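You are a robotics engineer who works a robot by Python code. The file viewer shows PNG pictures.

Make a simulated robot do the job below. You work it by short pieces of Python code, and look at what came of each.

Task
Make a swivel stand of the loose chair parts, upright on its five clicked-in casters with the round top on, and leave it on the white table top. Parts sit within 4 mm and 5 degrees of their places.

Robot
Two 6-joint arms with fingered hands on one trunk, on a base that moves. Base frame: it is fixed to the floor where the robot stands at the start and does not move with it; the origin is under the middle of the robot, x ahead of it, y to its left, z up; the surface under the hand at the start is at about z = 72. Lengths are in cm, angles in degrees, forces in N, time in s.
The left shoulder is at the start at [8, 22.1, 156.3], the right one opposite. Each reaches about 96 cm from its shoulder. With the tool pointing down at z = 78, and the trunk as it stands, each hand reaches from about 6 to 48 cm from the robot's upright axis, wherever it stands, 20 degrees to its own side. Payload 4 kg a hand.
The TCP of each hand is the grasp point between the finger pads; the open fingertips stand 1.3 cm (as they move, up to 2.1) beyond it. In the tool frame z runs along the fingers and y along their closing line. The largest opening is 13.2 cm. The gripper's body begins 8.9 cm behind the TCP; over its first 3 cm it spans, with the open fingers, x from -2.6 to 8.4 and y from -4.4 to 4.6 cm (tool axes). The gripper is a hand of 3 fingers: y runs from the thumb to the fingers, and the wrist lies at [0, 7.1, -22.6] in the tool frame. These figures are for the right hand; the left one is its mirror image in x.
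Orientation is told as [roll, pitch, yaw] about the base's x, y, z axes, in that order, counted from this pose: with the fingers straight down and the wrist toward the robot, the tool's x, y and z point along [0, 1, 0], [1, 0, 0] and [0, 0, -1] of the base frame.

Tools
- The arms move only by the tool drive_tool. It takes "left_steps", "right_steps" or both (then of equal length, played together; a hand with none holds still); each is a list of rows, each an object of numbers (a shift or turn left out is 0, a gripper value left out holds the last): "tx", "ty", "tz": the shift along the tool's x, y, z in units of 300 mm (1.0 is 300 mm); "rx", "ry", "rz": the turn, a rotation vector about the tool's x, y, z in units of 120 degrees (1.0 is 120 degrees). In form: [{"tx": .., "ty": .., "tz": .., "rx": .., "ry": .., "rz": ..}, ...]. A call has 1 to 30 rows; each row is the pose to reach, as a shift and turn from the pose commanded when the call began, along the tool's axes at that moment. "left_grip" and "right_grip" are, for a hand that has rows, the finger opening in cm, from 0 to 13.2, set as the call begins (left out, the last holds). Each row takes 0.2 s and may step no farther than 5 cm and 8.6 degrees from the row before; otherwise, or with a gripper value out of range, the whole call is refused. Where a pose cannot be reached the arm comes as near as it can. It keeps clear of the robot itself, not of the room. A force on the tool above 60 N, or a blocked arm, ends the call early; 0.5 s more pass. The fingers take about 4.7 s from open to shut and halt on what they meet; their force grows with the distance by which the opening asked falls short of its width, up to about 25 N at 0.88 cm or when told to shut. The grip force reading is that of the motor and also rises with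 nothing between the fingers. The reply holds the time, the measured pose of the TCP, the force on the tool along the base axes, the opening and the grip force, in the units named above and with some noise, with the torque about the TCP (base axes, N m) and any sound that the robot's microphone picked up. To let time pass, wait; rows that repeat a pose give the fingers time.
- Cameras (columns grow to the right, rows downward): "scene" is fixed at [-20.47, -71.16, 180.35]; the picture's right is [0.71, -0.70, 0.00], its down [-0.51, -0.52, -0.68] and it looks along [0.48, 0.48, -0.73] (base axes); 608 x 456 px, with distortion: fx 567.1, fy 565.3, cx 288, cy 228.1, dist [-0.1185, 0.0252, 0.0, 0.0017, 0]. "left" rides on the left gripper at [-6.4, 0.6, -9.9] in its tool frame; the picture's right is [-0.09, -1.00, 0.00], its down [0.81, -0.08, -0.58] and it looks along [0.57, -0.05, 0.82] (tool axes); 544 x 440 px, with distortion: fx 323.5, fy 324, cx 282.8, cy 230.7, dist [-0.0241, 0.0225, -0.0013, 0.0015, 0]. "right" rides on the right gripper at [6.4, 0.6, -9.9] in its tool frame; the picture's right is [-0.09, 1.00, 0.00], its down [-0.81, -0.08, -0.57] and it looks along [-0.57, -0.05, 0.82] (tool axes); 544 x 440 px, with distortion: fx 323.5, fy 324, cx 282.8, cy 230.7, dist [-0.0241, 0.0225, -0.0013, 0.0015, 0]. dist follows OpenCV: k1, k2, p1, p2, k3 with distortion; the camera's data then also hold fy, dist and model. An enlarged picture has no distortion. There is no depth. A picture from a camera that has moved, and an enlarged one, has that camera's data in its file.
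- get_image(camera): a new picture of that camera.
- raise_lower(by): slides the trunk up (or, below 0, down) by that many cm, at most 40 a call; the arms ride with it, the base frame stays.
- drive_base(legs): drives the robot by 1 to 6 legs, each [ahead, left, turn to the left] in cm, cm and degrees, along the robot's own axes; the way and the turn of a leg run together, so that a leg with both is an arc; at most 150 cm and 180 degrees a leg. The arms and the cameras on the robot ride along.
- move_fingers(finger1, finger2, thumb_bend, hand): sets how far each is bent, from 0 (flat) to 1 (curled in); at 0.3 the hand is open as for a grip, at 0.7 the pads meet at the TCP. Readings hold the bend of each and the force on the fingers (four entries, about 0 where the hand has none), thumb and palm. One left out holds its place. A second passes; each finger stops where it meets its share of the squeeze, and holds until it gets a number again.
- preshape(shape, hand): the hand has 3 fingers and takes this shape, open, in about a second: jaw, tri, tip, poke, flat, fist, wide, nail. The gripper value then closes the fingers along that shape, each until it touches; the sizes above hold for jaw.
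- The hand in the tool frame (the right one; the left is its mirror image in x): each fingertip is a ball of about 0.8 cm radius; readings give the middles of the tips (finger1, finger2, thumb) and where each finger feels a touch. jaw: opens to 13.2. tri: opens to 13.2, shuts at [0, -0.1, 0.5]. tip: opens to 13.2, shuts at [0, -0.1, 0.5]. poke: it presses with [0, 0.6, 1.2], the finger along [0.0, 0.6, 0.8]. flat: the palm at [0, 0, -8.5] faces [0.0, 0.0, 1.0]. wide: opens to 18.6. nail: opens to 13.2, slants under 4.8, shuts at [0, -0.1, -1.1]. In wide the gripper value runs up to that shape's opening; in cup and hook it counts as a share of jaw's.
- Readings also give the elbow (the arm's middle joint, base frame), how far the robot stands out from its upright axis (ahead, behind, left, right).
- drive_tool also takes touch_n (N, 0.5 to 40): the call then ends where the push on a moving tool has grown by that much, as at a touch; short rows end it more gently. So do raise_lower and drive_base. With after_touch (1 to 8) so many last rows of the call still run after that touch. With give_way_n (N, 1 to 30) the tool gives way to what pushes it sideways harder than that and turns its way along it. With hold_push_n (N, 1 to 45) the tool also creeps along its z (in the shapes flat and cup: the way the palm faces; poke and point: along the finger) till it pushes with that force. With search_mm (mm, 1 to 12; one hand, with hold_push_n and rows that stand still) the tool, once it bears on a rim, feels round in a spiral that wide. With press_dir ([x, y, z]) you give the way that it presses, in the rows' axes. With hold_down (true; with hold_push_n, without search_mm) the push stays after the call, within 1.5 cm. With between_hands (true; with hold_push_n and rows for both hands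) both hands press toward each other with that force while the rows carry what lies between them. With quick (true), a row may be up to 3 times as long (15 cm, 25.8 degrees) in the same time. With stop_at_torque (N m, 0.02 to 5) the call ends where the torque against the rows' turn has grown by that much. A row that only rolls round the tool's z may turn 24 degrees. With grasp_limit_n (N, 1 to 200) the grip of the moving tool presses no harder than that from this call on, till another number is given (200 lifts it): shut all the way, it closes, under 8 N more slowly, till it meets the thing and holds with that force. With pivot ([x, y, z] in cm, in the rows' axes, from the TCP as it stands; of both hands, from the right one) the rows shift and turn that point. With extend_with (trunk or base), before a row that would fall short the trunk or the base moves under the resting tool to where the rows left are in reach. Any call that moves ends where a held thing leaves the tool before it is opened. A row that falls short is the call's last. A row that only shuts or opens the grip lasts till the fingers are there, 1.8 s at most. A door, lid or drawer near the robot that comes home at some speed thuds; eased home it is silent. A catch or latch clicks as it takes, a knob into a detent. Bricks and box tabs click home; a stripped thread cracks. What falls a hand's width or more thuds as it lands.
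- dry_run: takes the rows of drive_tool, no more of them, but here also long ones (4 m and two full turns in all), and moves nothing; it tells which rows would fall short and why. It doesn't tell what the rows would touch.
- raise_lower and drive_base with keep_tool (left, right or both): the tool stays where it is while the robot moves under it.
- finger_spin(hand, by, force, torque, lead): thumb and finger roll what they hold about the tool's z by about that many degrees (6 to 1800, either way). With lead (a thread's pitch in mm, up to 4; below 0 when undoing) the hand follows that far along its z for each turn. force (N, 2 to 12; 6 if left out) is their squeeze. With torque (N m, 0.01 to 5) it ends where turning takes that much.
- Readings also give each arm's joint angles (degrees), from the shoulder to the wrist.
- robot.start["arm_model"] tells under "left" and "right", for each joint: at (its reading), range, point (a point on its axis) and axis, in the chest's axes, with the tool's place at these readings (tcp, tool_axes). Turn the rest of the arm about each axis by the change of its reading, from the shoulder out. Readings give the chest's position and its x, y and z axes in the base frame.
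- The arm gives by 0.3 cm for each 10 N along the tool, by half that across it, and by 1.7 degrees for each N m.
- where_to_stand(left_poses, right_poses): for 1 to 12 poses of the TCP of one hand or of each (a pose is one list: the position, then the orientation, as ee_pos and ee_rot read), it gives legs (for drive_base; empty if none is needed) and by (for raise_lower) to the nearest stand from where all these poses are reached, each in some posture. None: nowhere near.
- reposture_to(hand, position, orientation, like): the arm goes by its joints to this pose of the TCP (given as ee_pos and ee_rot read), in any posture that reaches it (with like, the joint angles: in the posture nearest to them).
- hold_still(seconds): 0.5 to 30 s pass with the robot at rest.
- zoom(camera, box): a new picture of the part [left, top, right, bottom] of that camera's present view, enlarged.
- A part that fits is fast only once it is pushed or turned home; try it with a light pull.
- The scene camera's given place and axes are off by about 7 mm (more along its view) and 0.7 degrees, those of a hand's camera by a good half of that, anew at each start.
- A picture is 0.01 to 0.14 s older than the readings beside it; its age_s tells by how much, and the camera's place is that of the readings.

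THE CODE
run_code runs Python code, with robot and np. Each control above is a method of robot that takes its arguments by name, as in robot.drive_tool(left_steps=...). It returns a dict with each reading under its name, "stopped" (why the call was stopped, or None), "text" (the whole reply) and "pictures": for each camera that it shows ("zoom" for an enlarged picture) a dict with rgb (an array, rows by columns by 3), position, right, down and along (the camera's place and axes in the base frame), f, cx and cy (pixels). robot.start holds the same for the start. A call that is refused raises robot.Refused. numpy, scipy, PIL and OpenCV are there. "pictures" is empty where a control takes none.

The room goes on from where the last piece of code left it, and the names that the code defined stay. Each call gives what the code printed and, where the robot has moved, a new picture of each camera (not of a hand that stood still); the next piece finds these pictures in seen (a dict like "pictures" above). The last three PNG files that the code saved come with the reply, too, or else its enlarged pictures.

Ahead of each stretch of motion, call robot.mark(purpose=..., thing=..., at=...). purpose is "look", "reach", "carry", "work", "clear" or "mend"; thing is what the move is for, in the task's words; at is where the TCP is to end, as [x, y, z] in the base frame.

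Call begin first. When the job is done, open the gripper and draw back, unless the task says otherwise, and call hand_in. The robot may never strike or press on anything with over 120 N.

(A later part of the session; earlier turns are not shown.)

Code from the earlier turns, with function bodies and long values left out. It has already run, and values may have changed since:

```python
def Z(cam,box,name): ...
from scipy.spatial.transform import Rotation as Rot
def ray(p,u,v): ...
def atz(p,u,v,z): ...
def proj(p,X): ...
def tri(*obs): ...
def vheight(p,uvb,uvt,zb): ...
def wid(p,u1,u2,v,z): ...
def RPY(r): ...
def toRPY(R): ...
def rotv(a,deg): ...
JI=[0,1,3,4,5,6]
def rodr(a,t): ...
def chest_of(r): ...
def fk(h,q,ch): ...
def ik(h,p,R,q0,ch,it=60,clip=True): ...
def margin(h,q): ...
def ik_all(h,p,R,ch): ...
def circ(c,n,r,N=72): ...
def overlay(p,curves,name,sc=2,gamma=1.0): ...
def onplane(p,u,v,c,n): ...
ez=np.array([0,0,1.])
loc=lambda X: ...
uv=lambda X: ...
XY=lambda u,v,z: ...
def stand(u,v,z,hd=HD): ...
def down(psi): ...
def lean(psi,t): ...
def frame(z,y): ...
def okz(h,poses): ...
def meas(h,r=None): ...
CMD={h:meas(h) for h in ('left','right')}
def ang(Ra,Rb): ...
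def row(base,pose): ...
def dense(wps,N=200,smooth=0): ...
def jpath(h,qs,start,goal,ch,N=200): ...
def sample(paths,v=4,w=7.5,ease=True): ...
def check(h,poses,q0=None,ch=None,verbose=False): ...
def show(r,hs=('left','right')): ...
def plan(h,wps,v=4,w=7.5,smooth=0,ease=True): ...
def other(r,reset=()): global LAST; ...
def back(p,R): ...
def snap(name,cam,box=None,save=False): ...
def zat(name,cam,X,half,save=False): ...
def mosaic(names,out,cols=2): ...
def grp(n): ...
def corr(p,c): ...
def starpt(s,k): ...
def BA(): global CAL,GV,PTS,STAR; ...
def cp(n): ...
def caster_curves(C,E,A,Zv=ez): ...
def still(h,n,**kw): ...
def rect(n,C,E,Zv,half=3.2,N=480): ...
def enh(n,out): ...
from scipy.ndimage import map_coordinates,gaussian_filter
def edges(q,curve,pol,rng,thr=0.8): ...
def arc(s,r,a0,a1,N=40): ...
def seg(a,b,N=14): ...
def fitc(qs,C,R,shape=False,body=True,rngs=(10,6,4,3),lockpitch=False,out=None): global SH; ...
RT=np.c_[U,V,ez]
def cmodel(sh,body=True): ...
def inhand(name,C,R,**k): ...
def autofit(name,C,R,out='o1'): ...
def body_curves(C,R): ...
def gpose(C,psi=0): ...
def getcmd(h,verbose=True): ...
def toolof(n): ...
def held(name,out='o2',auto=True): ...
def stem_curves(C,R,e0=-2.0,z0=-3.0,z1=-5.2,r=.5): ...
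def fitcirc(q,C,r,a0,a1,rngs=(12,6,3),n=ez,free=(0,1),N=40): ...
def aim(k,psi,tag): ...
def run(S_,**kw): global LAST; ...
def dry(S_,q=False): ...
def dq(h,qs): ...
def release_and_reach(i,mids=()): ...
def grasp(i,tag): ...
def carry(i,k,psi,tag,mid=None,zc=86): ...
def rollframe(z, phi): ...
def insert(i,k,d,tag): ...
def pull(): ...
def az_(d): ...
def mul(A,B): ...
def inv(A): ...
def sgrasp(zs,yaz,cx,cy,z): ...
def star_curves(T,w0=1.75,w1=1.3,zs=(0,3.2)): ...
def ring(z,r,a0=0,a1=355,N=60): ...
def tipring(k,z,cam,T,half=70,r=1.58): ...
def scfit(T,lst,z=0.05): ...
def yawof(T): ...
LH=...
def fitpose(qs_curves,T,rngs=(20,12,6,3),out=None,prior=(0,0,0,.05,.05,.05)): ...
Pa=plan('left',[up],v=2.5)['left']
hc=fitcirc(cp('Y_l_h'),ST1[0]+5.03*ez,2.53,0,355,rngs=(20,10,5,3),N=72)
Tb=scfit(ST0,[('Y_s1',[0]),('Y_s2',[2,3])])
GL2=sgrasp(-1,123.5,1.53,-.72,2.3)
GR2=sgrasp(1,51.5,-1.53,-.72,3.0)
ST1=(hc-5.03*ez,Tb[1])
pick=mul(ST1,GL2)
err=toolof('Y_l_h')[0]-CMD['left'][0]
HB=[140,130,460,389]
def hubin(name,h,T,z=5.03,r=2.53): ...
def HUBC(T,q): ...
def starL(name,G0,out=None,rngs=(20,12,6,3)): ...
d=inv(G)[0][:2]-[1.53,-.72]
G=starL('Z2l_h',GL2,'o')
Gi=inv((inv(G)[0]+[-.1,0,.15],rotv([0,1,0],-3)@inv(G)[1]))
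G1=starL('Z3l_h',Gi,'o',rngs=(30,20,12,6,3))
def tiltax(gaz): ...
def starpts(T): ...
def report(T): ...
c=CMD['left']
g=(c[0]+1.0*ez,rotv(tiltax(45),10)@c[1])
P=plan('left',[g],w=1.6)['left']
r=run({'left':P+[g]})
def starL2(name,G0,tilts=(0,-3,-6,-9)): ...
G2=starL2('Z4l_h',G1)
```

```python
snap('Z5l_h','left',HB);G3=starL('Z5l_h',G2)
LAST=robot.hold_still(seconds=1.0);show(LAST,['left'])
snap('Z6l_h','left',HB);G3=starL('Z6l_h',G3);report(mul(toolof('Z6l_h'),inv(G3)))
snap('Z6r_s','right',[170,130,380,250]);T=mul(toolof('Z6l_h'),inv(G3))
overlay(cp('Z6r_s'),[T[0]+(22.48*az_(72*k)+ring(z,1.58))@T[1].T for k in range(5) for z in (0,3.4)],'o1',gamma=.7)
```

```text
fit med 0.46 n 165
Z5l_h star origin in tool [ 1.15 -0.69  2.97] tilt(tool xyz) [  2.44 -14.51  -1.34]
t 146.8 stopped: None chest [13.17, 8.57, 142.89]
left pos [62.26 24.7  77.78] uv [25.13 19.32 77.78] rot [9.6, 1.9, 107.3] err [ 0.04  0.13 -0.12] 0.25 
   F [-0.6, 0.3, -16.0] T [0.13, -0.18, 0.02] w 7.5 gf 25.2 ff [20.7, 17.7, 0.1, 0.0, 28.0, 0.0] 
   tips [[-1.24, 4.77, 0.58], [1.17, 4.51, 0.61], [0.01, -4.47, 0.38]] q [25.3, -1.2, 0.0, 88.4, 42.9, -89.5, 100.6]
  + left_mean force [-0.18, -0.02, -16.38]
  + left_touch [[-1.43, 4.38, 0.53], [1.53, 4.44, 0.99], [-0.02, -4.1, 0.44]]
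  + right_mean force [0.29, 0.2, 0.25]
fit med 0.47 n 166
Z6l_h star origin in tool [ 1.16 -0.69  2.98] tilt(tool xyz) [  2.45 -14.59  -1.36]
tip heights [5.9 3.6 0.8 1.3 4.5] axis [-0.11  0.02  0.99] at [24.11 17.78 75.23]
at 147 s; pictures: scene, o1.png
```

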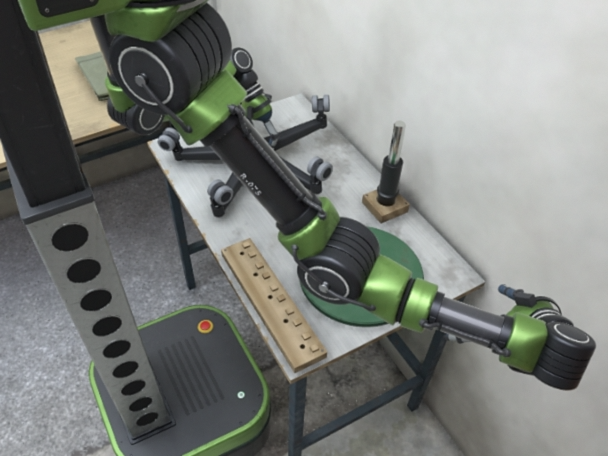

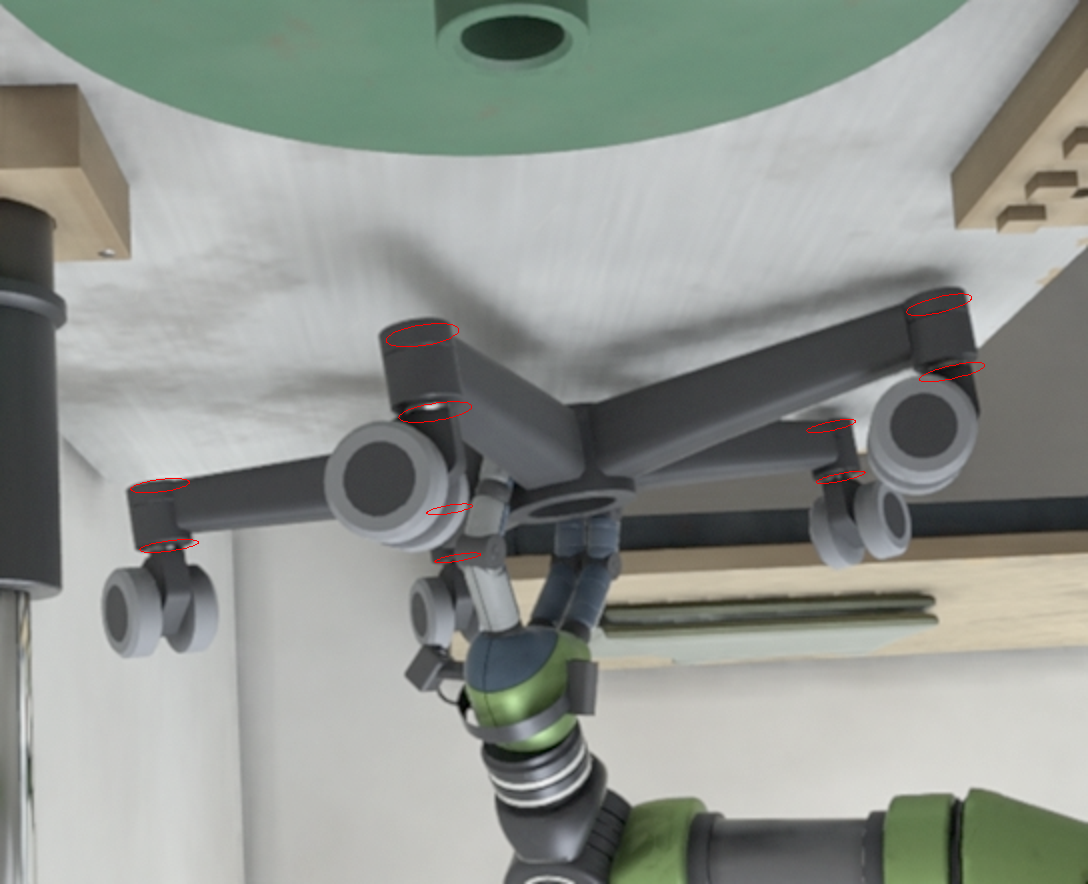

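```python
GLn=G3;ch=chest_of(LAST)
def segd(P,a,b):
    t=np.clip((P-a)@(b-a)/((b-a)@(b-a)),0,1);return np.linalg.norm(P-a-t[:,None]*(b-a),axis=1)
def clear(T,qs):
    P,rr=starpts(T);Q=np.array([uv(p) for p in P]);o={'table':(P[:,2]-rr-72).min(),'wall':(55-Q[:,0]-rr).min(),'col':(segd(P,XY(47,-14,72),XY(47,-14,100))-3-rr).min(),'chest':(segd(P,XY(-10,13,143),XY(-10,-31,143))-10-rr).min()}
    for h,q in qs.items():
        pts=fk(h,q,ch)[2];o[h]=min((segd(P,pts[1],pts[2])-7-rr).min(),(segd(P,pts[2],pts[4])-6-rr).min())
    return {k:round(float(v),1) for k,v in o.items()}
def liftto(R,u,v,cl):
    T=(XY(u,v,0),R);P,rr=starpts(T);return XY(u,v,72+cl-(P[:,2]-rr).min()),R
Tc=mul(CMD['left'],inv(GLn))
keys=[Tc]+[liftto(rotv(tiltax(gw),th)@rotv(ez,ga)@RT,u,v,cl) for th,gw,ga,u,v,cl in [(8,55,0,24.1,17.6,2.3),(22,56,2,24,16.5,3),(38,63,6,23.8,14,3),(55,73,11,23.6,11,3.3),(72,82,15,23.5,7,3.3),(90,90,18,23.5,3,3.5)]]
path=[mul(T,GLn) for T in dense(keys,smooth=1.5)];P=sample({'left':path},2,3.3)['left'];print(len(P))
q=np.array(LAST['left_joint angles'])
for i,x in enumerate(P):
    q,er=ik('left',*x,q,ch)
    if i%3==0 or i==len(P)-1:print(q[JI].round(0),round(er,2),'g',x[1].T@-ez,clear(mul(x,inv(GLn)),{'left':q}))
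STH=keys[-1];print(uv(STH[0]));RH=mul(STH,GR2);print(ik_all('right',*RH,ch)[0].round(0),ik_all('right',RH[0]-10*RH[1][:,2],RH[1],ch)[0].round(0),RH[1].T@-ez)
dry({'left':P})
```

```text
33
[ 25.   0.  87.  43. -91. 102.] 0.0 g [-0.19  0.03  0.98] {'table': 1.2, 'wall': 4.8, 'col': 12.0, 'chest': 50.3, 'left': 12.0}
[ 25.   6.  81.  44. -98. 107.] 0.0 g [-0.34  0.02  0.94] {'table': 2.5, 'wall': 3.9, 'col': 11.8, 'chest': 45.5, 'left': 12.0}
[  26.   11.   78.   49. -105.  113.] 0.0 g [-0.48  0.06  0.87] {'table': 2.6, 'wall': 3.6, 'col': 11.2, 'chest': 39.3, 'left': 8.8}
[  28.   14.   75.   56. -111.  120.] 0.0 g [-0.6   0.13  0.79] {'table': 2.9, 'wall': 3.6, 'col': 10.7, 'chest': 33.4, 'left': 5.4}
[  29.   15.   73.   64. -113.  127.] 0.0 g [-0.7   0.2   0.68] {'table': 2.9, 'wall': 3.9, 'col': 10.3, 'chest': 28.9, 'left': 4.3}
[  31.   15.   72.   73. -114.  134.] 0.0 g [-0.77  0.28  0.57] {'table': 2.9, 'wall': 4.3, 'col': 11.4, 'chest': 25.4, 'left': 3.0}
[  32.   14.   72.   82. -113.  139.] 0.0 g [-0.82  0.36  0.44] {'table': 3.1, 'wall': 4.7, 'col': 12.9, 'chest': 22.5, 'left': 1.0}
[  32.   11.   73.   91. -111.  142.] 0.0 g [-0.84  0.44  0.31] {'table': 3.3, 'wall': 5.1, 'col': 15.5, 'chest': 20.4, 'left': -0.5}
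[  31.    8.   73.  100. -108.  144.] 0.0 g [-0.84  0.52  0.17] {'table': 3.3, 'wall': 5.5, 'col': 18.3, 'chest': 18.7, 'left': -1.3}
[  30.    5.   73.  108. -104.  143.] 0.0 g [-0.81  0.58  0.03] {'table': 3.1, 'wall': 5.7, 'col': 16.5, 'chest': 17.5, 'left': -1.0}
[  27.    3.   72.  118. -101.  140.] 0.0 g [-0.77  0.63 -0.11] {'table': 3.3, 'wall': 5.8, 'col': 14.7, 'chest': 16.5, 'left': 0.1}
[ 25.   2.  72. 122. -99. 139.] 0.01 g [-0.75  0.64 -0.17] {'table': 3.5, 'wall': 5.9, 'col': 14.0, 'chest': 16.2, 'left': 0.7}
[ 23.5   3.  102.2]
[-22.   7.   0.  71. 127. -93.  51.] [  -8.    3.    0.   76.  126. -103.   60.] [-0.35  0.94 -0.  ]
every row is in reach
at 147 s; pictures: scene
```

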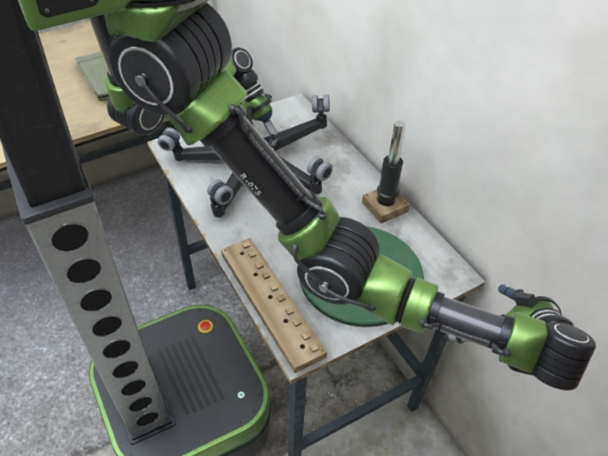

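```python
def key(th,gw,ga,u,v,cl): return liftto(rotv(tiltax(gw),th)@rotv(ez,ga)@RT,u,v,cl)
rng=np.random.default_rng(0);res=[]
for it in range(500):
    a_=(rng.uniform(86,96),rng.uniform(88,106),0,rng.uniform(23,25.5),rng.uniform(-4,6),rng.uniform(3.5,7));g_=rng.uniform(62,80);a_=a_[:2]+(a_[1]-g_,)+a_[3:]
    T=key(*a_);ql,e1=ik('left',*mul(T,GLn),[25,2,0,72,122,-99,139],ch,clip=False);RH=mul(T,GR2);qr,e2=ik('right',*RH,[-22,7,0,71,127,-93,51],ch,clip=False);qp,e3=ik('right',RH[0]-8*RH[1][:,2],RH[1],qr,ch,clip=False)
    cl=clear(T,{'left':ql,'right':qr});sc_=min(margin('left',ql)/2,margin('right',qp)/1.5,cl['left'],cl['right'],cl['col'],cl['wall']+2)-.2*a_[5]
    res.append((sc_,np.round(a_,1),ql.round(0),qp.round(0),cl))
for x in sorted(res,key=lambda a:-a[0])[:4]:print(x)
for th in (22,38,55,72):
    res=[]
    for it in range(250):
        gw=rng.uniform(60,112);g_=rng.uniform(55,78);a_=(th,gw,gw-g_,rng.uniform(23.5,25),17.6-th/90*17+rng.uniform(-4,1),3)
        T=key(*a_);ql,e1=ik('left',*mul(T,GLn),[28,10,0,72,80,-105,130],ch,clip=False);cl=clear(T,{'left':ql})
        res.append((min(margin('left',ql)/1.5,cl['left'],cl['col'],cl['wall']+2.5),np.round(a_,1),ql.round(0),cl))
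    for x in sorted(res,key=lambda a:-a[0])[:2]:print(x)
```

```text
(3.8980818619526234, array([94.4, 96.8, 30.5, 25.1, -2.4,  4. ]), array([ 16.,  -5.,   0.,  77., 129., -85., 135.]), array([  -3.,    8.,    0.,   75.,  123., -107.,   75.]), {'table': 4.0, 'wall': 5.9, 'col': 10.5, 'chest': 16.9, 'left': 4.7, 'right': 14.1})
(np.float64(3.8831923875688124), array([ 95.9, 102.2,  38.6,  24.7,  -1.3,   4.2]), array([ 18.,  -9.,   0.,  80., 131., -81., 135.]), array([  -5.,   11.,    0.,   72.,  123., -108.,   79.]), {'table': 4.2, 'wall': 7.5, 'col': 13.0, 'chest': 16.5, 'left': 5.5, 'right': 14.0})
(3.8110779042713316, array([93.6, 97.2, 34. , 25.3, -3.3,  6.4]), array([ 15.,  -7.,   0.,  84., 127., -79., 140.]), array([  -2.,    7.,    0.,   78.,  126., -105.,   81.]), {'table': 6.4, 'wall': 6.3, 'col': 9.7, 'chest': 16.1, 'left': 5.1, 'right': 14.0})
(3.6119318139582557, array([91.4, 99.8, 37.8, 23.9, -2.1,  5.9]), array([ 19., -11.,   0.,  88., 124., -79., 142.]), array([  -4.,    8.,    0.,   75.,  127., -106.,   79.]), {'table': 5.9, 'wall': 8.3, 'col': 12.4, 'chest': 15.3, 'left': 4.8, 'right': 14.0})
(8.9, array([ 22. , 111.9,  50.9,  24.7,   9.7,   3. ]), array([ 28., -14.,   0., 106.,  54., -70., 147.]), {'table': 3.0, 'wall': 6.4, 'col': 11.8, 'chest': 41.5, 'left': 9.4})
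(8.8, array([ 22. , 111.8,  53.5,  23.6,  11.5,   3. ]), array([ 33., -15.,   0., 106.,  54., -72., 147.]), {'table': 3.0, 'wall': 7.2, 'col': 14.6, 'chest': 41.0, 'left': 8.8})
(7.4, array([ 38. , 111.4,  55.3,  24.7,   7.9,   3. ]), array([ 34., -15.,   0., 106.,  69., -73., 150.]), {'table': 3.0, 'wall': 7.0, 'col': 14.9, 'chest': 33.9, 'left': 7.4})
(7.1, array([ 38. , 111.9,  39.4,  25. ,   7.1,   3. ]), array([ 32., -11.,   0., 104.,  74., -80., 138.]), {'table': 3.0, 'wall': 9.4, 'col': 9.6, 'chest': 31.3, 'left': 7.1})
(7.1, array([ 55. , 112. ,  54.2,  24.2,   3.9,   3. ]), array([ 34., -18.,   0., 104.,  86., -73., 148.]), {'table': 3.0, 'wall': 9.4, 'col': 15.1, 'chest': 26.2, 'left': 7.1})
(6.7, array([ 55. , 111.3,  41.1,  24.8,   3.8,   3. ]), array([ 33., -13.,   0., 101.,  90., -80., 139.]), {'table': 3.0, 'wall': 9.7, 'col': 14.2, 'chest': 24.4, 'left': 6.7})
(7.8, array([ 72. , 111.5,  56.5,  23.5,   0.4,   3. ]), array([ 29., -20.,   0.,  99., 104., -70., 145.]), {'table': 3.0, 'wall': 11.2, 'col': 16.9, 'chest': 21.3, 'left': 7.8})
(7.5, array([ 72. , 108.9,  32.8,  24.1,   0.6,   3. ]), array([ 28., -12.,   0.,  93., 109., -83., 130.]), {'table': 3.0, 'wall': 8.5, 'col': 18.7, 'chest': 18.8, 'left': 7.5})
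at 147 s; pictures: none, as the robot has not moved
```

```python
keys=[Tc]+[key(*a_) for a_ in [(8,63,6,24.1,17,2.4),(22,80,22,24.2,14,3),(38,94,34,24.4,10,3),(55,101,39,24.6,5.5,3.3),(74,102,38,24.7,1.3,3.6),(93,100,35,24.7,-1.5,4.5)]]
path=[mul(T,GLn) for T in dense(keys,smooth=1.5)];P=sample({'left':path},2,3.5)['left'];print(len(P))
q=np.array(LAST['left_joint angles']);mins={};mm=99
for i,x in enumerate(P):
    q,er=ik('left',*x,q,ch);cl=clear(mul(x,inv(GLn)),{'left':q});mins={k:min(v,mins.get(k,99)) for k,v in cl.items()};mm=min(mm,margin('left',q))
print(mins,mm);assert mins['left']>4 and mm>8 and dry({'left':P})
robot.mark(purpose='carry',thing='star base',at=list(P[-1][0]))
Pa=sample({'left':path[:101]},2,3.5);r=run(Pa)
snap('Z7l_h','left',HB);G4=starL('Z7l_h',GLn);report(mul(toolof('Z7l_h'),inv(G4)))
if ang(G4[1],GLn[1])<2 and not r['stopped']:
    r=run(sample({'left':path[100:]},2,3.5));snap('Z8l_h','left',HB);G4=starL('Z8l_h',G4);report(mul(toolof('Z8l_h'),inv(G4)))
snap('Z8r','right',None,True);
```

```text
34
{'table': 1.2, 'wall': 4.0, 'col': 8.8, 'chest': 16.3, 'left': 2.3} 18.035635379009577
Traceback (most recent call last):
  File "code73", line 7, in <module>
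    print(mins,mm);assert mins['left']>4 and mm>8 and dry({'left':P})
                          ^^^^^^^^^^^^^^^^^^^^^^^^^^^^^^^^^^^^^^^^^^^
AssertionError
at 147 s; pictures: none, as the robot has not moved
```

```python
def trypath(ks,pr=True):
    keys=[Tc]+[key(*a_) for a_ in ks];path=[mul(T,GLn) for T in dense(keys,smooth=1.5)];P=sample({'left':path},2,3.5)['left']
    q=np.array(LAST['left_joint angles']);mins={};mm=99;L=[]
    for i,x in enumerate(P):
        q,er=ik('left',*x,q,ch);cl=clear(mul(x,inv(GLn)),{'left':q});mins={k:min(v,mins.get(k,99)) for k,v in cl.items()};mm=min(mm,margin('left',q));L.append(cl['left'])
    print(len(P),mins,round(mm),L);return keys,path,P,mins,mm
for ks in ([(8,63,6,24.1,17,2.4),(22,80,22,24.2,14,3),(38,94,34,24.4,10,3),(55,101,39,24.6,5.5,3.3),(74,102,38,24.7,1.3,3.6),(93,100,35,24.7,-1.5,4.5)],
  [(8,65,8,24.1,16,2.4),(22,86,28,24.4,11.5,3),(38,100,40,24.8,7,3),(55,106,44,25.2,2.5,3.3),(74,105,41,25.2,-.5,3.6),(93,100,35,25,-2,4.5)]):
    keys,path,P,mins,mm=trypath(ks)
```

```text
34 {'table': 1.2, 'wall': 4.0, 'col': 8.8, 'chest': 16.3, 'left': 2.3} 18 [12.0, 12.0, 12.0, 12.0, 11.2, 10.3, 9.4, 8.4, 7.5, 6.5, 5.6, 4.9, 4.3, 3.7, 3.2, 2.7, 2.4, 2.3, 2.3, 2.3, 2.5, 2.7, 2.8, 3.0, 3.2, 3.5, 3.8, 4.0, 4.2, 4.3, 4.5, 4.7, 4.8, 4.9]
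35 {'table': 1.2, 'wall': 4.1, 'col': 7.3, 'chest': 16.5, 'left': 4.4} 21 [12.0, 12.0, 12.0, 11.9, 10.9, 10.1, 9.3, 8.4, 7.6, 6.8, 6.1, 5.4, 5.1, 4.7, 4.5, 4.4, 4.4, 4.5, 4.7, 4.9, 5.2, 5.6, 5.9, 5.9, 6.0, 6.0, 6.1, 6.2, 6.2, 6.0, 5.8, 5.6, 5.5, 5.4, 5.3]
at 147 s; pictures: none, as the robot has not moved
```

```python
assert dry({'left':P})
robot.mark(purpose='carry',thing='star base',at=list(P[-1][0]))
Pa=sample({'left':path[:101]},2,3.5);r=run(Pa)
snap('Z7l_h','left',HB);G4=starL('Z7l_h',GLn);report(mul(toolof('Z7l_h'),inv(G4)))
if ang(G4[1],GLn[1])<2 and not r['stopped']:
    r=run(sample({'left':path[100:]},2,3.5));snap('Z8l_h','left',HB);G4=starL('Z8l_h',G4);report(mul(toolof('Z8l_h'),inv(G4)))
snap('Z8r','right',None,True);
```

```text
every row is in reach
t 151.1 stopped: None chest [13.14, 8.54, 142.89]
left pos [59.33 16.2  90.25] uv [24.64 10.35 90.25] rot [48.4, 14.6, 149.3] err [ 0.04  0.1  -0.02] 0.35 
   F [-0.4, 0.0, -15.2] T [0.13, -0.07, 0.0] w 7.35 gf 24.8 ff [21.5, 21.3, 0.0, 0.0, 28.3, 0.0] 
   tips [[-1.22, 4.81, 0.65], [1.17, 4.51, 0.51], [0.01, -4.47, 0.38]] q [31.6, -7.8, 0.0, 100.6, 70.4, -84.4, 144.8]
  + left_touch [[-1.38, 4.47, 0.43], [1.67, 4.49, 0.9], [-0.02, -3.97, 0.34]]
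  + left joints allow a turn about the tool's z of [60.0, -20.0]
fit med 0.39 n 173
Z7l_h star origin in tool [ 1.18 -0.6   2.89] tilt(tool xyz) [  2.3  -12.92  -1.24]
tip heights [ 9.5  2.6 16.1 31.2 27.2] axis [-0.09  0.62  0.78] at [24.56  7.47 89.32]
t 155.1 stopped: None chest [13.21, 8.61, 142.77]
left pos [ 57.16   6.64 101.34] uv [ 25.17   0.56 101.34] rot [106.5, 33.1, 173.2] err [ 0.07 -0.03  0.03] 0.24 
   F [-0.2, 0.5, -16.8] T [-0.14, -0.08, -0.01] w 7.38 gf 25.9 ff [21.9, 24.5, 0.0, 0.1, 27.1, 0.0] 
   tips [[-1.2, 4.94, 0.6], [1.19, 4.68, 0.46], [-0.01, -4.31, 0.34]] q [18.2, -8.0, 0.0, 81.9, 127.3, -81.7, 136.6]
  + left_touch [[-1.46, 4.59, 0.45], [1.59, 4.61, 0.62], [0.18, -3.92, 0.42]]
  + left joints allow a turn about the tool's z of [50.0, -30.0]
fit med 0.31 n 171
Z8l_h star origin in tool [ 1.31 -0.43  2.77] tilt(tool xyz) [ 2.3  -9.6  -0.35]
tip heights [21.4  7.3 26.  51.7 48.9] axis [-0.12  0.98 -0.12] at [ 24.66  -1.71 103.07]
at 155 s; pictures: scene, left, Z8r.png
```

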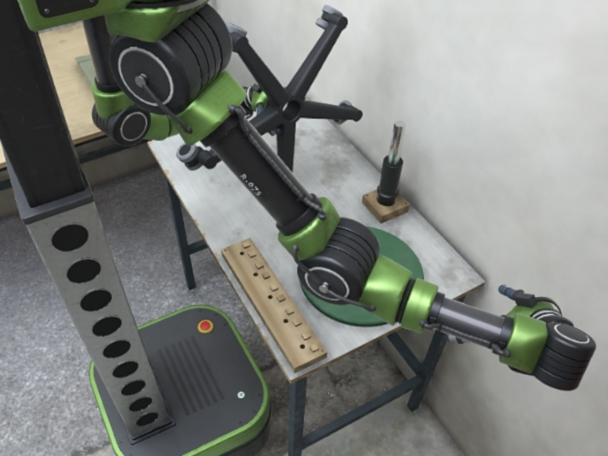

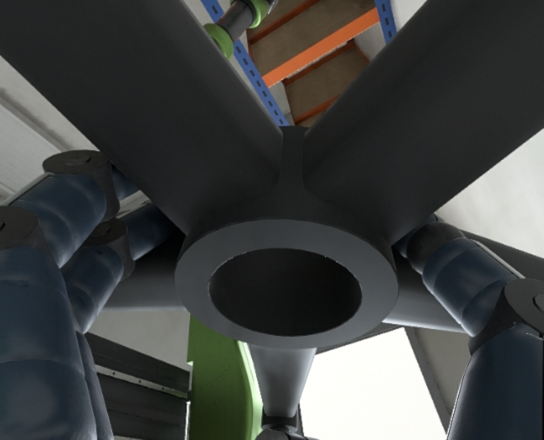

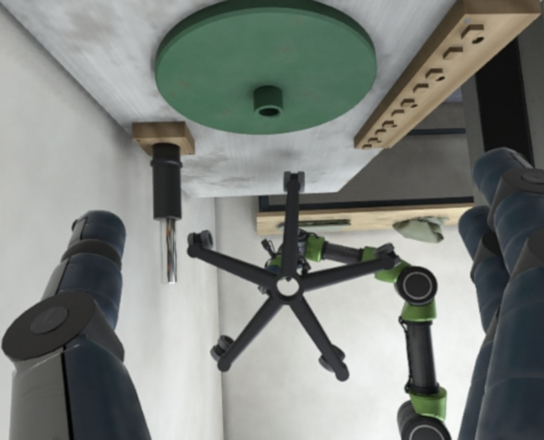

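```python
snap('Z9l_h','left',HB);G4=starL('Z9l_h',G4);TS=mul(toolof('Z9l_h'),inv(G4));ch=chest_of(LAST)
GR2=sgrasp(1,51.0,-1.57,-.70,2.9);RH=mul(TS,GR2);pre=(RH[0]-8*RH[1][:,2],RH[1]);qpre=ik_all('right',*pre,ch)[0]
far=(RH[0]-14*RH[1][:,2],RH[1]);qfar=ik_all('right',*far,ch)[0];qfar[5]=max(qfar[5],-110);print(qpre,qfar)
P=sample({'right':jpath('right',[LAST['right_joint angles'],qfar,qpre],CMD['right'],pre,ch)},4,7.5)
check('right',P['right']+[RH])
hp=np.array([[0,8,1.3],[0,-8,1.3],[8.4,0,-10],[0,0,-12]])
print('to star plane',max(((p+hp@R.T-TS[0])@TS[1][:,2]).max() for p,R in P['right']),'col',min(segd(p+hp@R.T,XY(47,-14,72),XY(47,-14,100)).min() for p,R in P['right']),'z',min((p+hp@R.T)[:,2].min() for p,R in P['right']))
assert dry({'right':P['right']+[RH]})
robot.mark(purpose='reach',thing='star base',at=list(RH[0]))
r=run(P,right_grip=12);show(r,['left'])
snap('a1l_h','left',HB);G4=starL('a1l_h',G4);TS=mul(toolof('a1l_h'),inv(G4))
def HUBR(T,q):
    dv=T[1].T@(q['position']-T[0]);cs=[ring(0,2.85)]
    for k in range(5):
        a_=az_(72*k);b_=az_(72*k+90)
        for s in (-1,1):
            facing=(dv-1.8*s*b_)@(s*b_)>0;z=3.7 if facing else 0
            A=3.2*a_+s*1.8*b_+z*ez;B=21*a_+s*1.3*b_+z*.7*ez;cs.append(seg(A+(B-A)*.1,A+(B-A)*.6,14))
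    return cs
snap('a1r_h','right',[100,20,450,304]);q=cp('a1r_h');overlay(q,[TS[0]+c_@TS[1].T for c_ in HUBR(TS,q)],'o1',gamma=.55)
```

```text
fit med 0.33 n 170
Z9l_h star origin in tool [ 1.31 -0.43  2.77] tilt(tool xyz) [ 2.26 -9.6  -0.21]
[  -3.7     7.08    0.     78.22  121.27 -105.67   76.21] [   4.24    8.21    0.     78.05  122.39 -110.     81.48]
right rows 19 margin 5 err 0.01 maxstep 11 end q [-14.   8.   0.  76. 121. -97.  69.]
to star plane -3.8000000000000136 col 12.801767317649535 z 90.53243060652231
every row is in reach
t 160.0 stopped: None chest [13.28, 8.71, 142.89]
right pos [ 57.22  -0.97 103.4 ] uv [ 27.31  -6.75 103.4 ] rot [65.0, 73.1, -33.0] err [ 0.26 -0.28 -0.04] 0.24 
   F [0.0, -0.3, 0.0] T [-0.01, -0.02, -0.03] w 12.08 gf 0.2 ff [0.0, 0.1, 0.1, 0.1, 0.0, 0.1] 
   tips [[1.17, 6.73, 0.41], [-1.19, 6.79, 0.51], [0.03, -6.88, 0.41]] q [-3.5, 7.0, 0.0, 78.4, 121.4, -105.8, 76.1]
  + left_touch [[-1.38, 4.58, 0.51], [1.54, 4.48, 0.56], [0.11, -3.91, 0.34]]
  + right joints allow a turn about the tool's z of [90.0, -10.0]
t 160.0 stopped: None chest [13.28, 8.71, 142.89]
left pos [ 57.26   6.91 101.22] uv [ 25.19   0.84 101.22] rot [106.7, 33.1, 173.3] err [ 0.17  0.24 -0.09] 0.13 
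   F [0.1, -0.1, -17.1] T [-0.15, -0.08, -0.03] w 7.38 gf 24.8 ff [21.9, 24.5, 0.0, 0.0, 27.2, 0.0] 
   tips [[-1.2, 4.94, 0.6], [1.19, 4.68, 0.46], [-0.01, -4.31, 0.34]] q [18.1, -7.9, 0.0, 81.9, 127.3, -81.7, 136.6]
  + left_touch [[-1.38, 4.58, 0.51], [1.54, 4.48, 0.56], [0.11, -3.91, 0.34]]
  + right joints allow a turn about the tool's z of [90.0, -10.0]
fit med 0.34 n 170
a1l_h star origin in tool [ 1.31 -0.43  2.76] tilt(tool xyz) [ 2.27 -9.57 -0.26]
at 160 s; pictures: scene, right, o1.png
```

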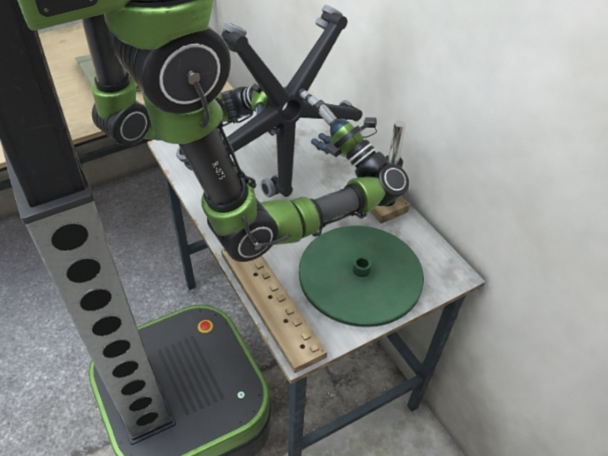

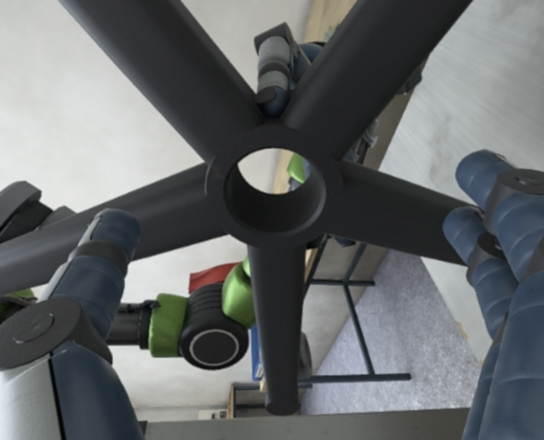

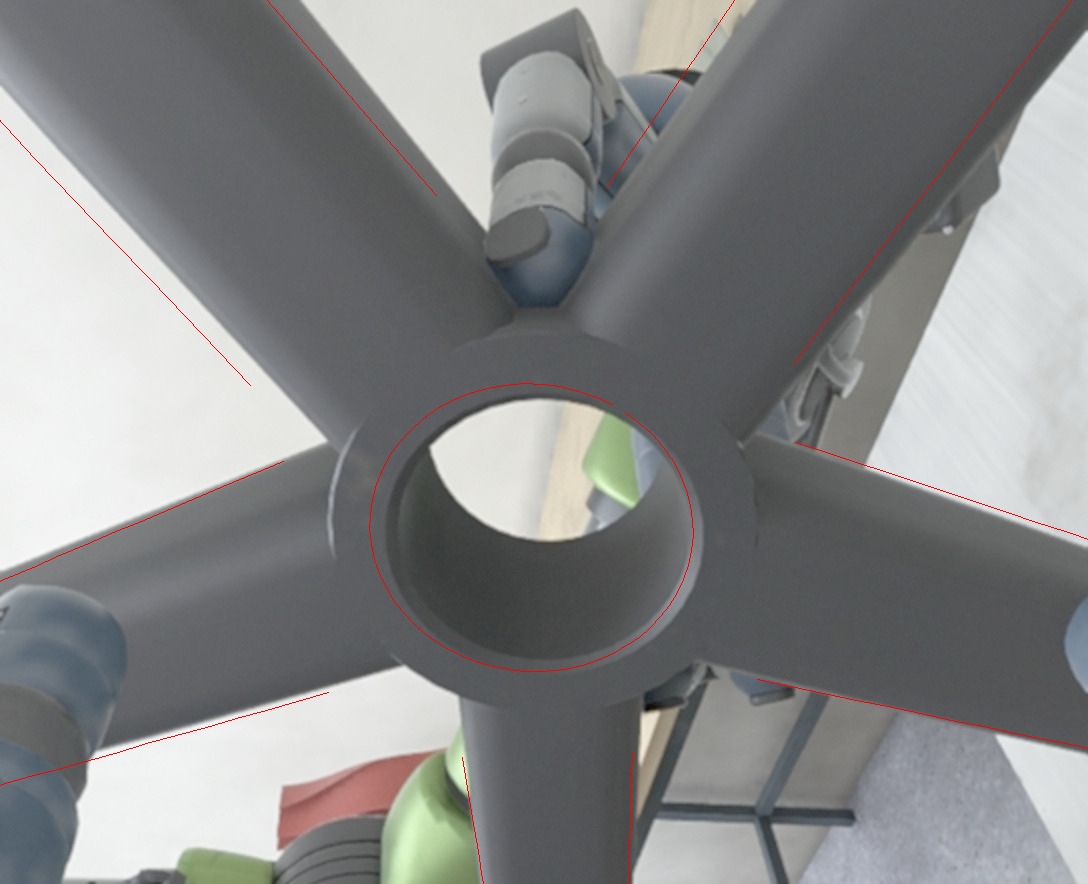

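```python
def HUBR(T,q):
    dv=T[1].T@(q['position']-T[0]);a0=np.degrees(np.arctan2(dv[1],dv[0]));cs=[ring(.3,2.53),ring(5.03,2.53,a0+140,a0+220,20)]
    for k in range(5):
        a_=az_(72*k);b_=az_(72*k+90)
        for s in (-1,1):
            pts=[]
            for f in np.linspace(.1,.6,14):
                w=1.85-.52*f;hh=4.2-1.3*f;rr=.7;db=dv@(s*b_);facing=db>w;cz=hh-rr if facing else rr
                v=np.array([db-(w-rr),dv[2]-cz]);L=np.linalg.norm(v);an=np.arctan2(v[1],v[0])+np.arccos(rr/L)
                pts.append((3.2+17.8*f)*a_+s*(w-rr+rr*np.cos(an))*b_+(cz+rr*np.sin(an))*ez)
            cs.append(np.array(pts))
    return cs
def starR(name,T,out='o',rngs=(20,12,6,3),prior=(0,0,0,.05,.05,.05)):
    Tt=toolof(name);q=cp(name);T=fitpose([(q,HUBR(T,q))],T,out=out,rngs=rngs,prior=prior);rel=mul(inv(Tt),T)
    print(name,'star origin in tool',rel[0],'tilt(tool xyz)',np.degrees(Rot.from_matrix(rel[1]@GR2[1]).as_rotvec()));return T
TR=starR('a1r_h',TS);print(TS[1].T@(TR[0]-TS[0]),np.degrees(Rot.from_matrix(TS[1].T@TR[1]).as_rotvec()))
```

```text
fit med 0.42 n 162
a1r_h star origin in tool [-1.72 -0.86  5.05] tilt(tool xyz) [ 0.26 -0.11  1.48]
[ 0.28  0.08 -0.62] [ 0.56 -0.26  1.45]
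at 160 s; pictures: o0.png
```

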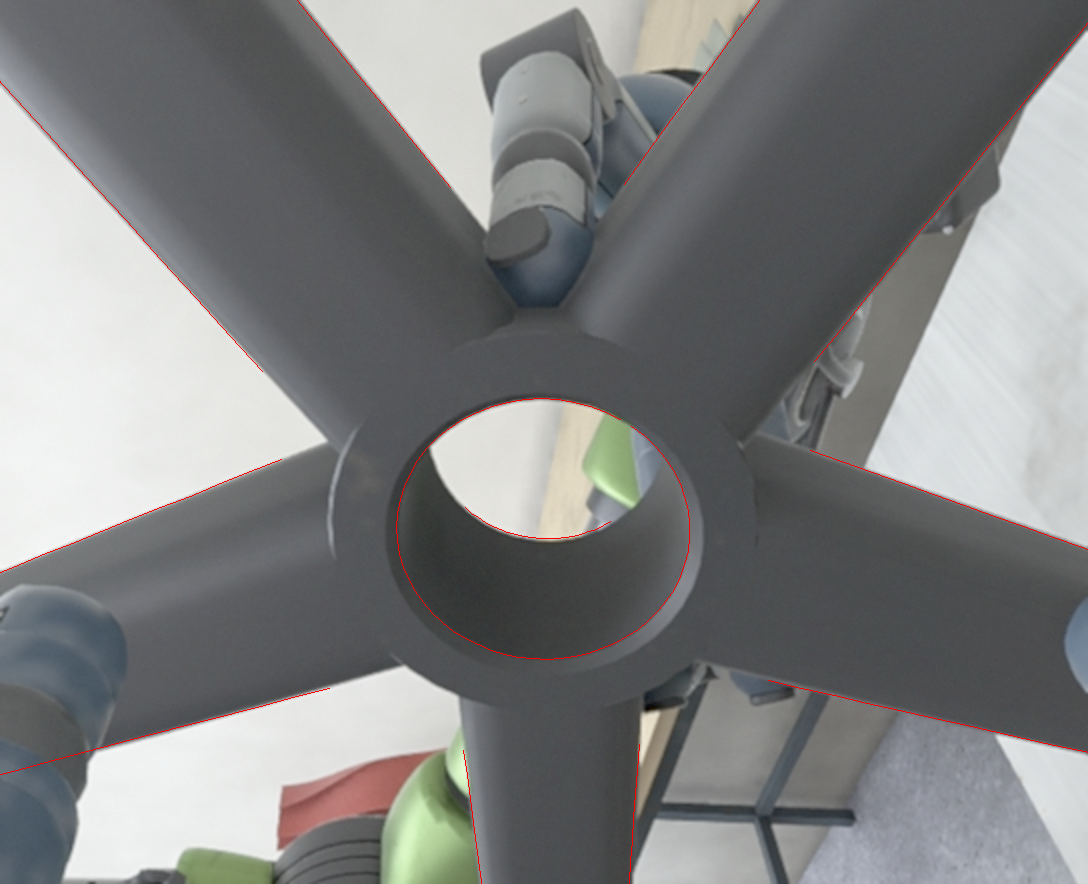

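```python
def tocmd(h,name,target):
    Tt=toolof(name);return CMD[h][0]+target[0]-Tt[0],target[1]@Tt[1].T@CMD[h][1]
g=tocmd('right','a1r_h',mul(TR,GR2))
P=plan('right',[(g[0]-5*g[1][:,2],g[1]),g],v=1.0,smooth=1,ease=False)
r=run(P,touch_n=4);show(r,['left'])
snap('a2r_h','right',[80,110,470,426]);TR=starR('a2r_h',TR)
```

```text
t 163.7 stopped: None chest [13.28, 8.75, 142.89]
right pos [ 58.19   6.99 102.36] uv [ 26.07   1.18 102.36] rot [63.5, 74.5, -34.4] err [ 0.22 -0.17 -0.2 ] 0.21 
   F [0.5, -0.2, 1.1] T [0.06, 0.01, -0.03] w 12.08 gf 0.0 ff [0.0, 0.0, 0.1, 0.1, 0.7, 0.1] 
   tips [[1.17, 6.73, 0.41], [-1.19, 6.79, 0.51], [0.03, -6.88, 0.41]] q [-14.5, 7.0, 0.0, 76.2, 121.4, -96.8, 69.7]
  + left_touch [[-1.33, 4.59, 0.51], [1.59, 4.59, 0.64], [0.17, -3.78, 0.41]]
  + right_touch [None, None, [-0.88, -6.26, -1.62]]
  + right joints allow a turn about the tool's z of [90.0, -30.0]
t 163.7 stopped: None chest [13.28, 8.75, 142.89]
left pos [ 57.25   6.95 101.2 ] uv [ 25.17   0.88 101.2 ] rot [106.8, 33.1, 173.3] err [ 0.16  0.28 -0.11] 0.17 
   F [-0.4, 1.5, -17.5] T [-0.17, -0.11, 0.0] w 7.37 gf 24.8 ff [22.0, 24.9, 0.1, 0.1, 27.0, 0.0] 
   tips [[-1.18, 4.92, 0.57], [1.19, 4.68, 0.46], [-0.01, -4.31, 0.34]] q [18.1, -7.9, 0.0, 81.8, 127.4, -81.7, 136.6]
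  + left_touch [[-1.33, 4.59, 0.51], [1.59, 4.59, 0.64], [0.17, -3.78, 0.41]]
  + right_touch [None, None, [-0.88, -6.26, -1.62]]
  + right joints allow a turn about the tool's z of [90.0, -30.0]
fit med 0.42 n 106
a2r_h star origin in tool [-0.85 -0.77 -3.69] tilt(tool xyz) [-0.36  0.69 -0.93]
at 164 s; pictures: scene, right, o0.png
```

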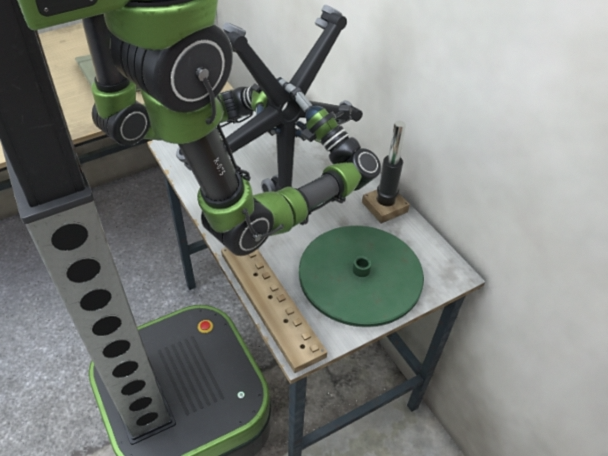

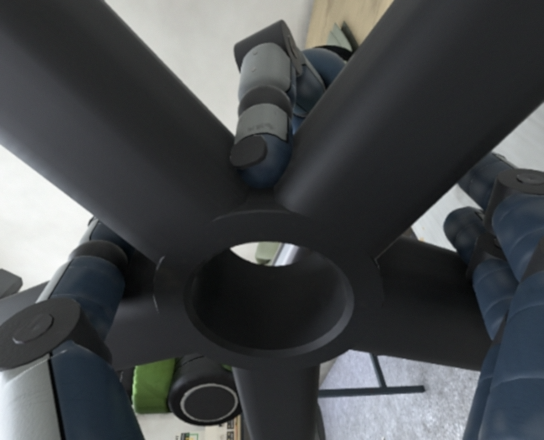

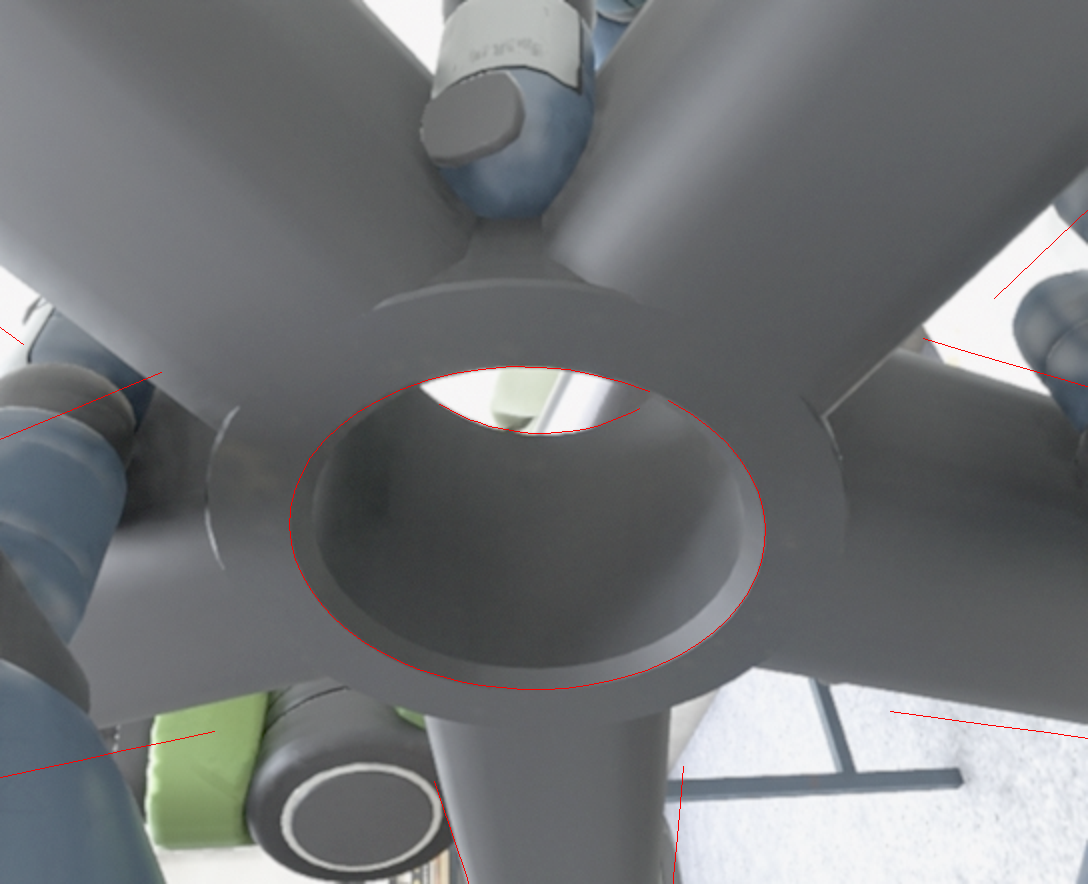

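```python
_H=HUBR
def HUBR2(T,q):
    dv=T[1].T@(q['position']-T[0]);a0=np.degrees(np.arctan2(dv[1],dv[0]));cs=_H(T,q)
    return [ring(.28,2.53,a0+90,a0+270,30),ring(0,2.8,a0+60,a0+300,40),ring(0,2.8,a0-15,a0+15,8)]+cs[1:]
HUBR=HUBR2
for n,o in (('a2r_h',[-1.35,-.75,-2.9]),('a1r_h',[-1.6,-.86,5.05])):
    T=mul(toolof(n),(np.array(o),GR2[1].T));T=starR(n,T,out='o'+n[:2],rngs=(10,6,4,3))
    if n=='a2r_h':TR=T
snap('a2l_h','left',HB);G5=starL('a2l_h',G4)
```

```text
fit med 0.79 n 145
a2r_h star origin in tool [-1.66 -0.89 -2.68] tilt(tool xyz) [-0.52  0.01 -0.06]
fit med 0.80 n 180
a1r_h star origin in tool [-1.78 -0.86  5.15] tilt(tool xyz) [0.49 0.05 1.49]
fit med 0.28 n 172
a2l_h star origin in tool [ 1.33 -0.42  2.76] tilt(tool xyz) [ 2.29 -9.19 -0.13]
at 164 s; pictures: oa20.png, oa10.png
```

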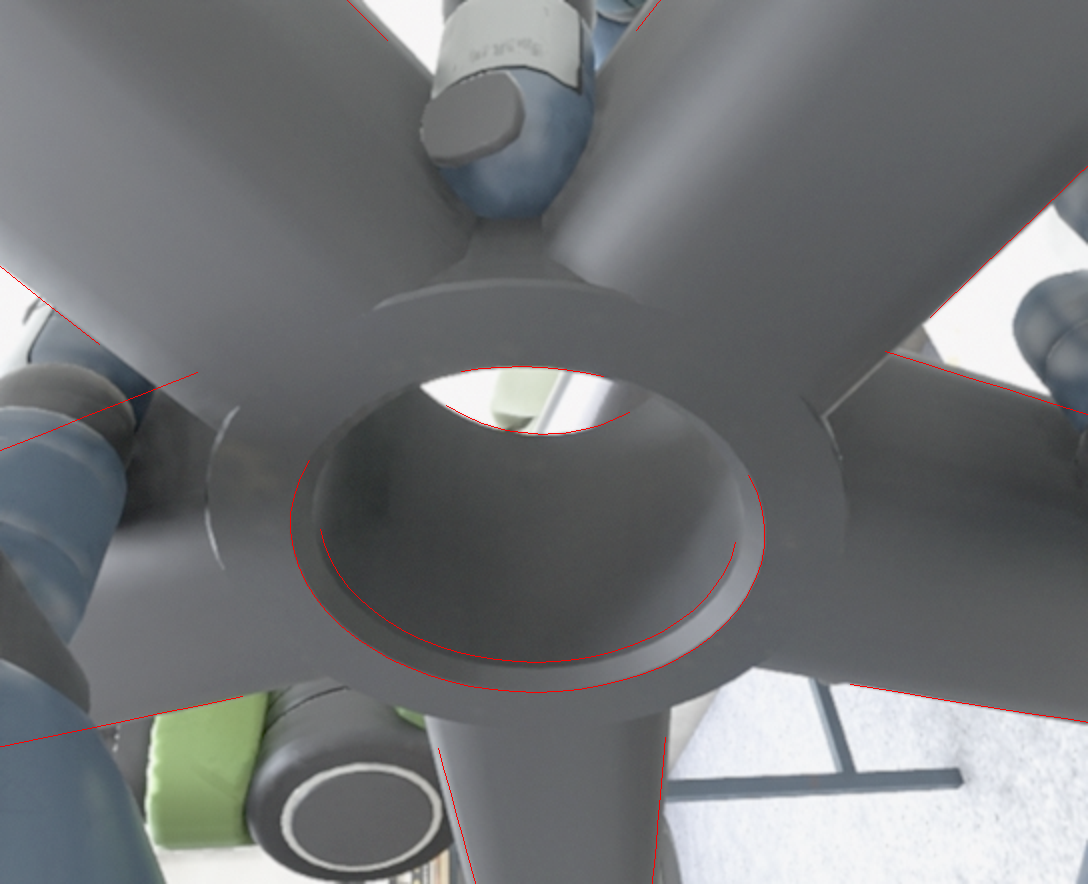

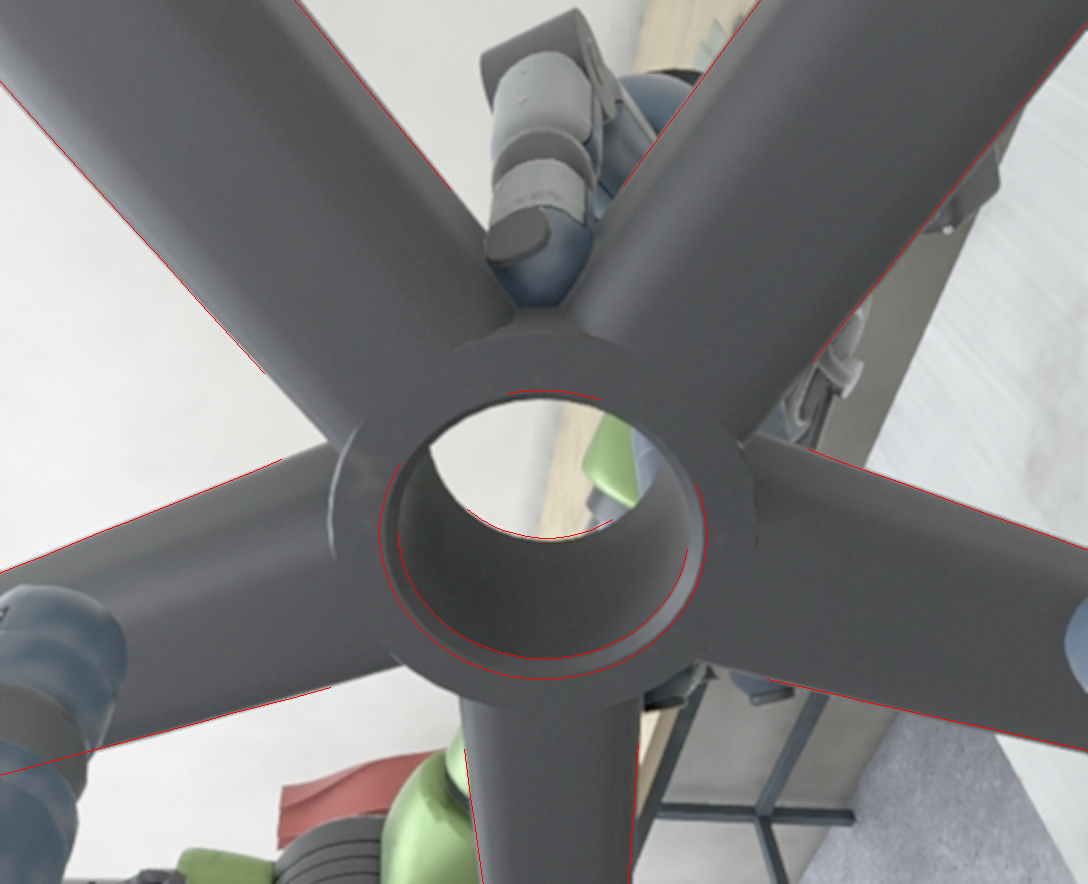

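```python
c=CMD['right'];g=(c[0]+c[1]@[.08,-.15,.1],c[1])
r=run({'right':[g]*12},right_grip=0,grasp_limit_n=200);show(r,['left'])
snap('a3r_h','right',[80,110,470,426]);TR=starR('a3r_h',TR,rngs=(14,8,4,3))
snap('a3l_h','left',HB);G5=starL('a3l_h',G5)
```

```text
t 166.7 stopped: None chest [13.28, 8.74, 142.89]
right pos [ 58.2    7.15 102.41] uv [ 26.03   1.33 102.41] rot [63.2, 74.5, -34.6] err [ 0.18 -0.12 -0.31] 0.14 
   F [-0.3, 2.6, 1.2] T [-0.04, -0.07, 0.02] w 7.4 gf 24.7 ff [15.7, 12.5, 0.0, 0.1, 27.3, 0.0] 
   tips [[1.18, 4.66, 0.48], [-1.23, 4.62, 0.52], [-0.02, -4.53, 0.35]] q [-14.7, 7.1, 0.0, 76.6, 121.3, -96.5, 70.0]
  + left_mean force [-0.87, -0.59, -17.25]
  + left_touch [[-1.38, 4.82, 0.56], [1.58, 4.72, 0.62], [0.12, -3.74, 0.36]]
  + right_mean force [0.84, 0.56, 0.68]
  + right_touch [[1.37, 4.27, 0.53], [-1.56, 4.32, 0.47], [0.16, -4.04, 0.27]]
  + right joints allow a turn about the tool's z of [90.0, -30.0]
t 166.7 stopped: None chest [13.28, 8.74, 142.89]
left pos [ 57.29   6.83 101.22] uv [ 25.24   0.78 101.22] rot [106.5, 33.0, 173.2] err [ 0.2   0.16 -0.09] 0.3 
   F [-0.5, -3.2, -16.8] T [-0.07, 0.03, -0.05] w 7.33 gf 25.2 ff [22.5, 25.1, 0.1, 0.0, 28.9, 0.1] 
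   tips [[-1.2, 5.26, 0.54], [1.23, 4.85, 0.38], [0.02, -4.17, 0.25]] q [18.1, -7.9, 0.0, 81.8, 127.2, -81.7, 136.7]
  + left_mean force [-0.87, -0.59, -17.25]
  + left_touch [[-1.38, 4.82, 0.56], [1.58, 4.72, 0.62], [0.12, -3.74, 0.36]]
  + right_mean force [0.84, 0.56, 0.68]
  + right_touch [[1.37, 4.27, 0.53], [-1.56, 4.32, 0.47], [0.16, -4.04, 0.27]]
  + right joints allow a turn about the tool's z of [90.0, -30.0]
fit med 0.75 n 142
a3r_h star origin in tool [-1.94 -0.52 -2.8 ] tilt(tool xyz) [ 0.29 -0.16  0.53]
fit med 0.32 n 170
a3l_h star origin in tool [ 1.31 -0.23  2.72] tilt(tool xyz) [ 2.55 -9.69 -0.29]
at 167 s; pictures: scene, right, o0.png
```

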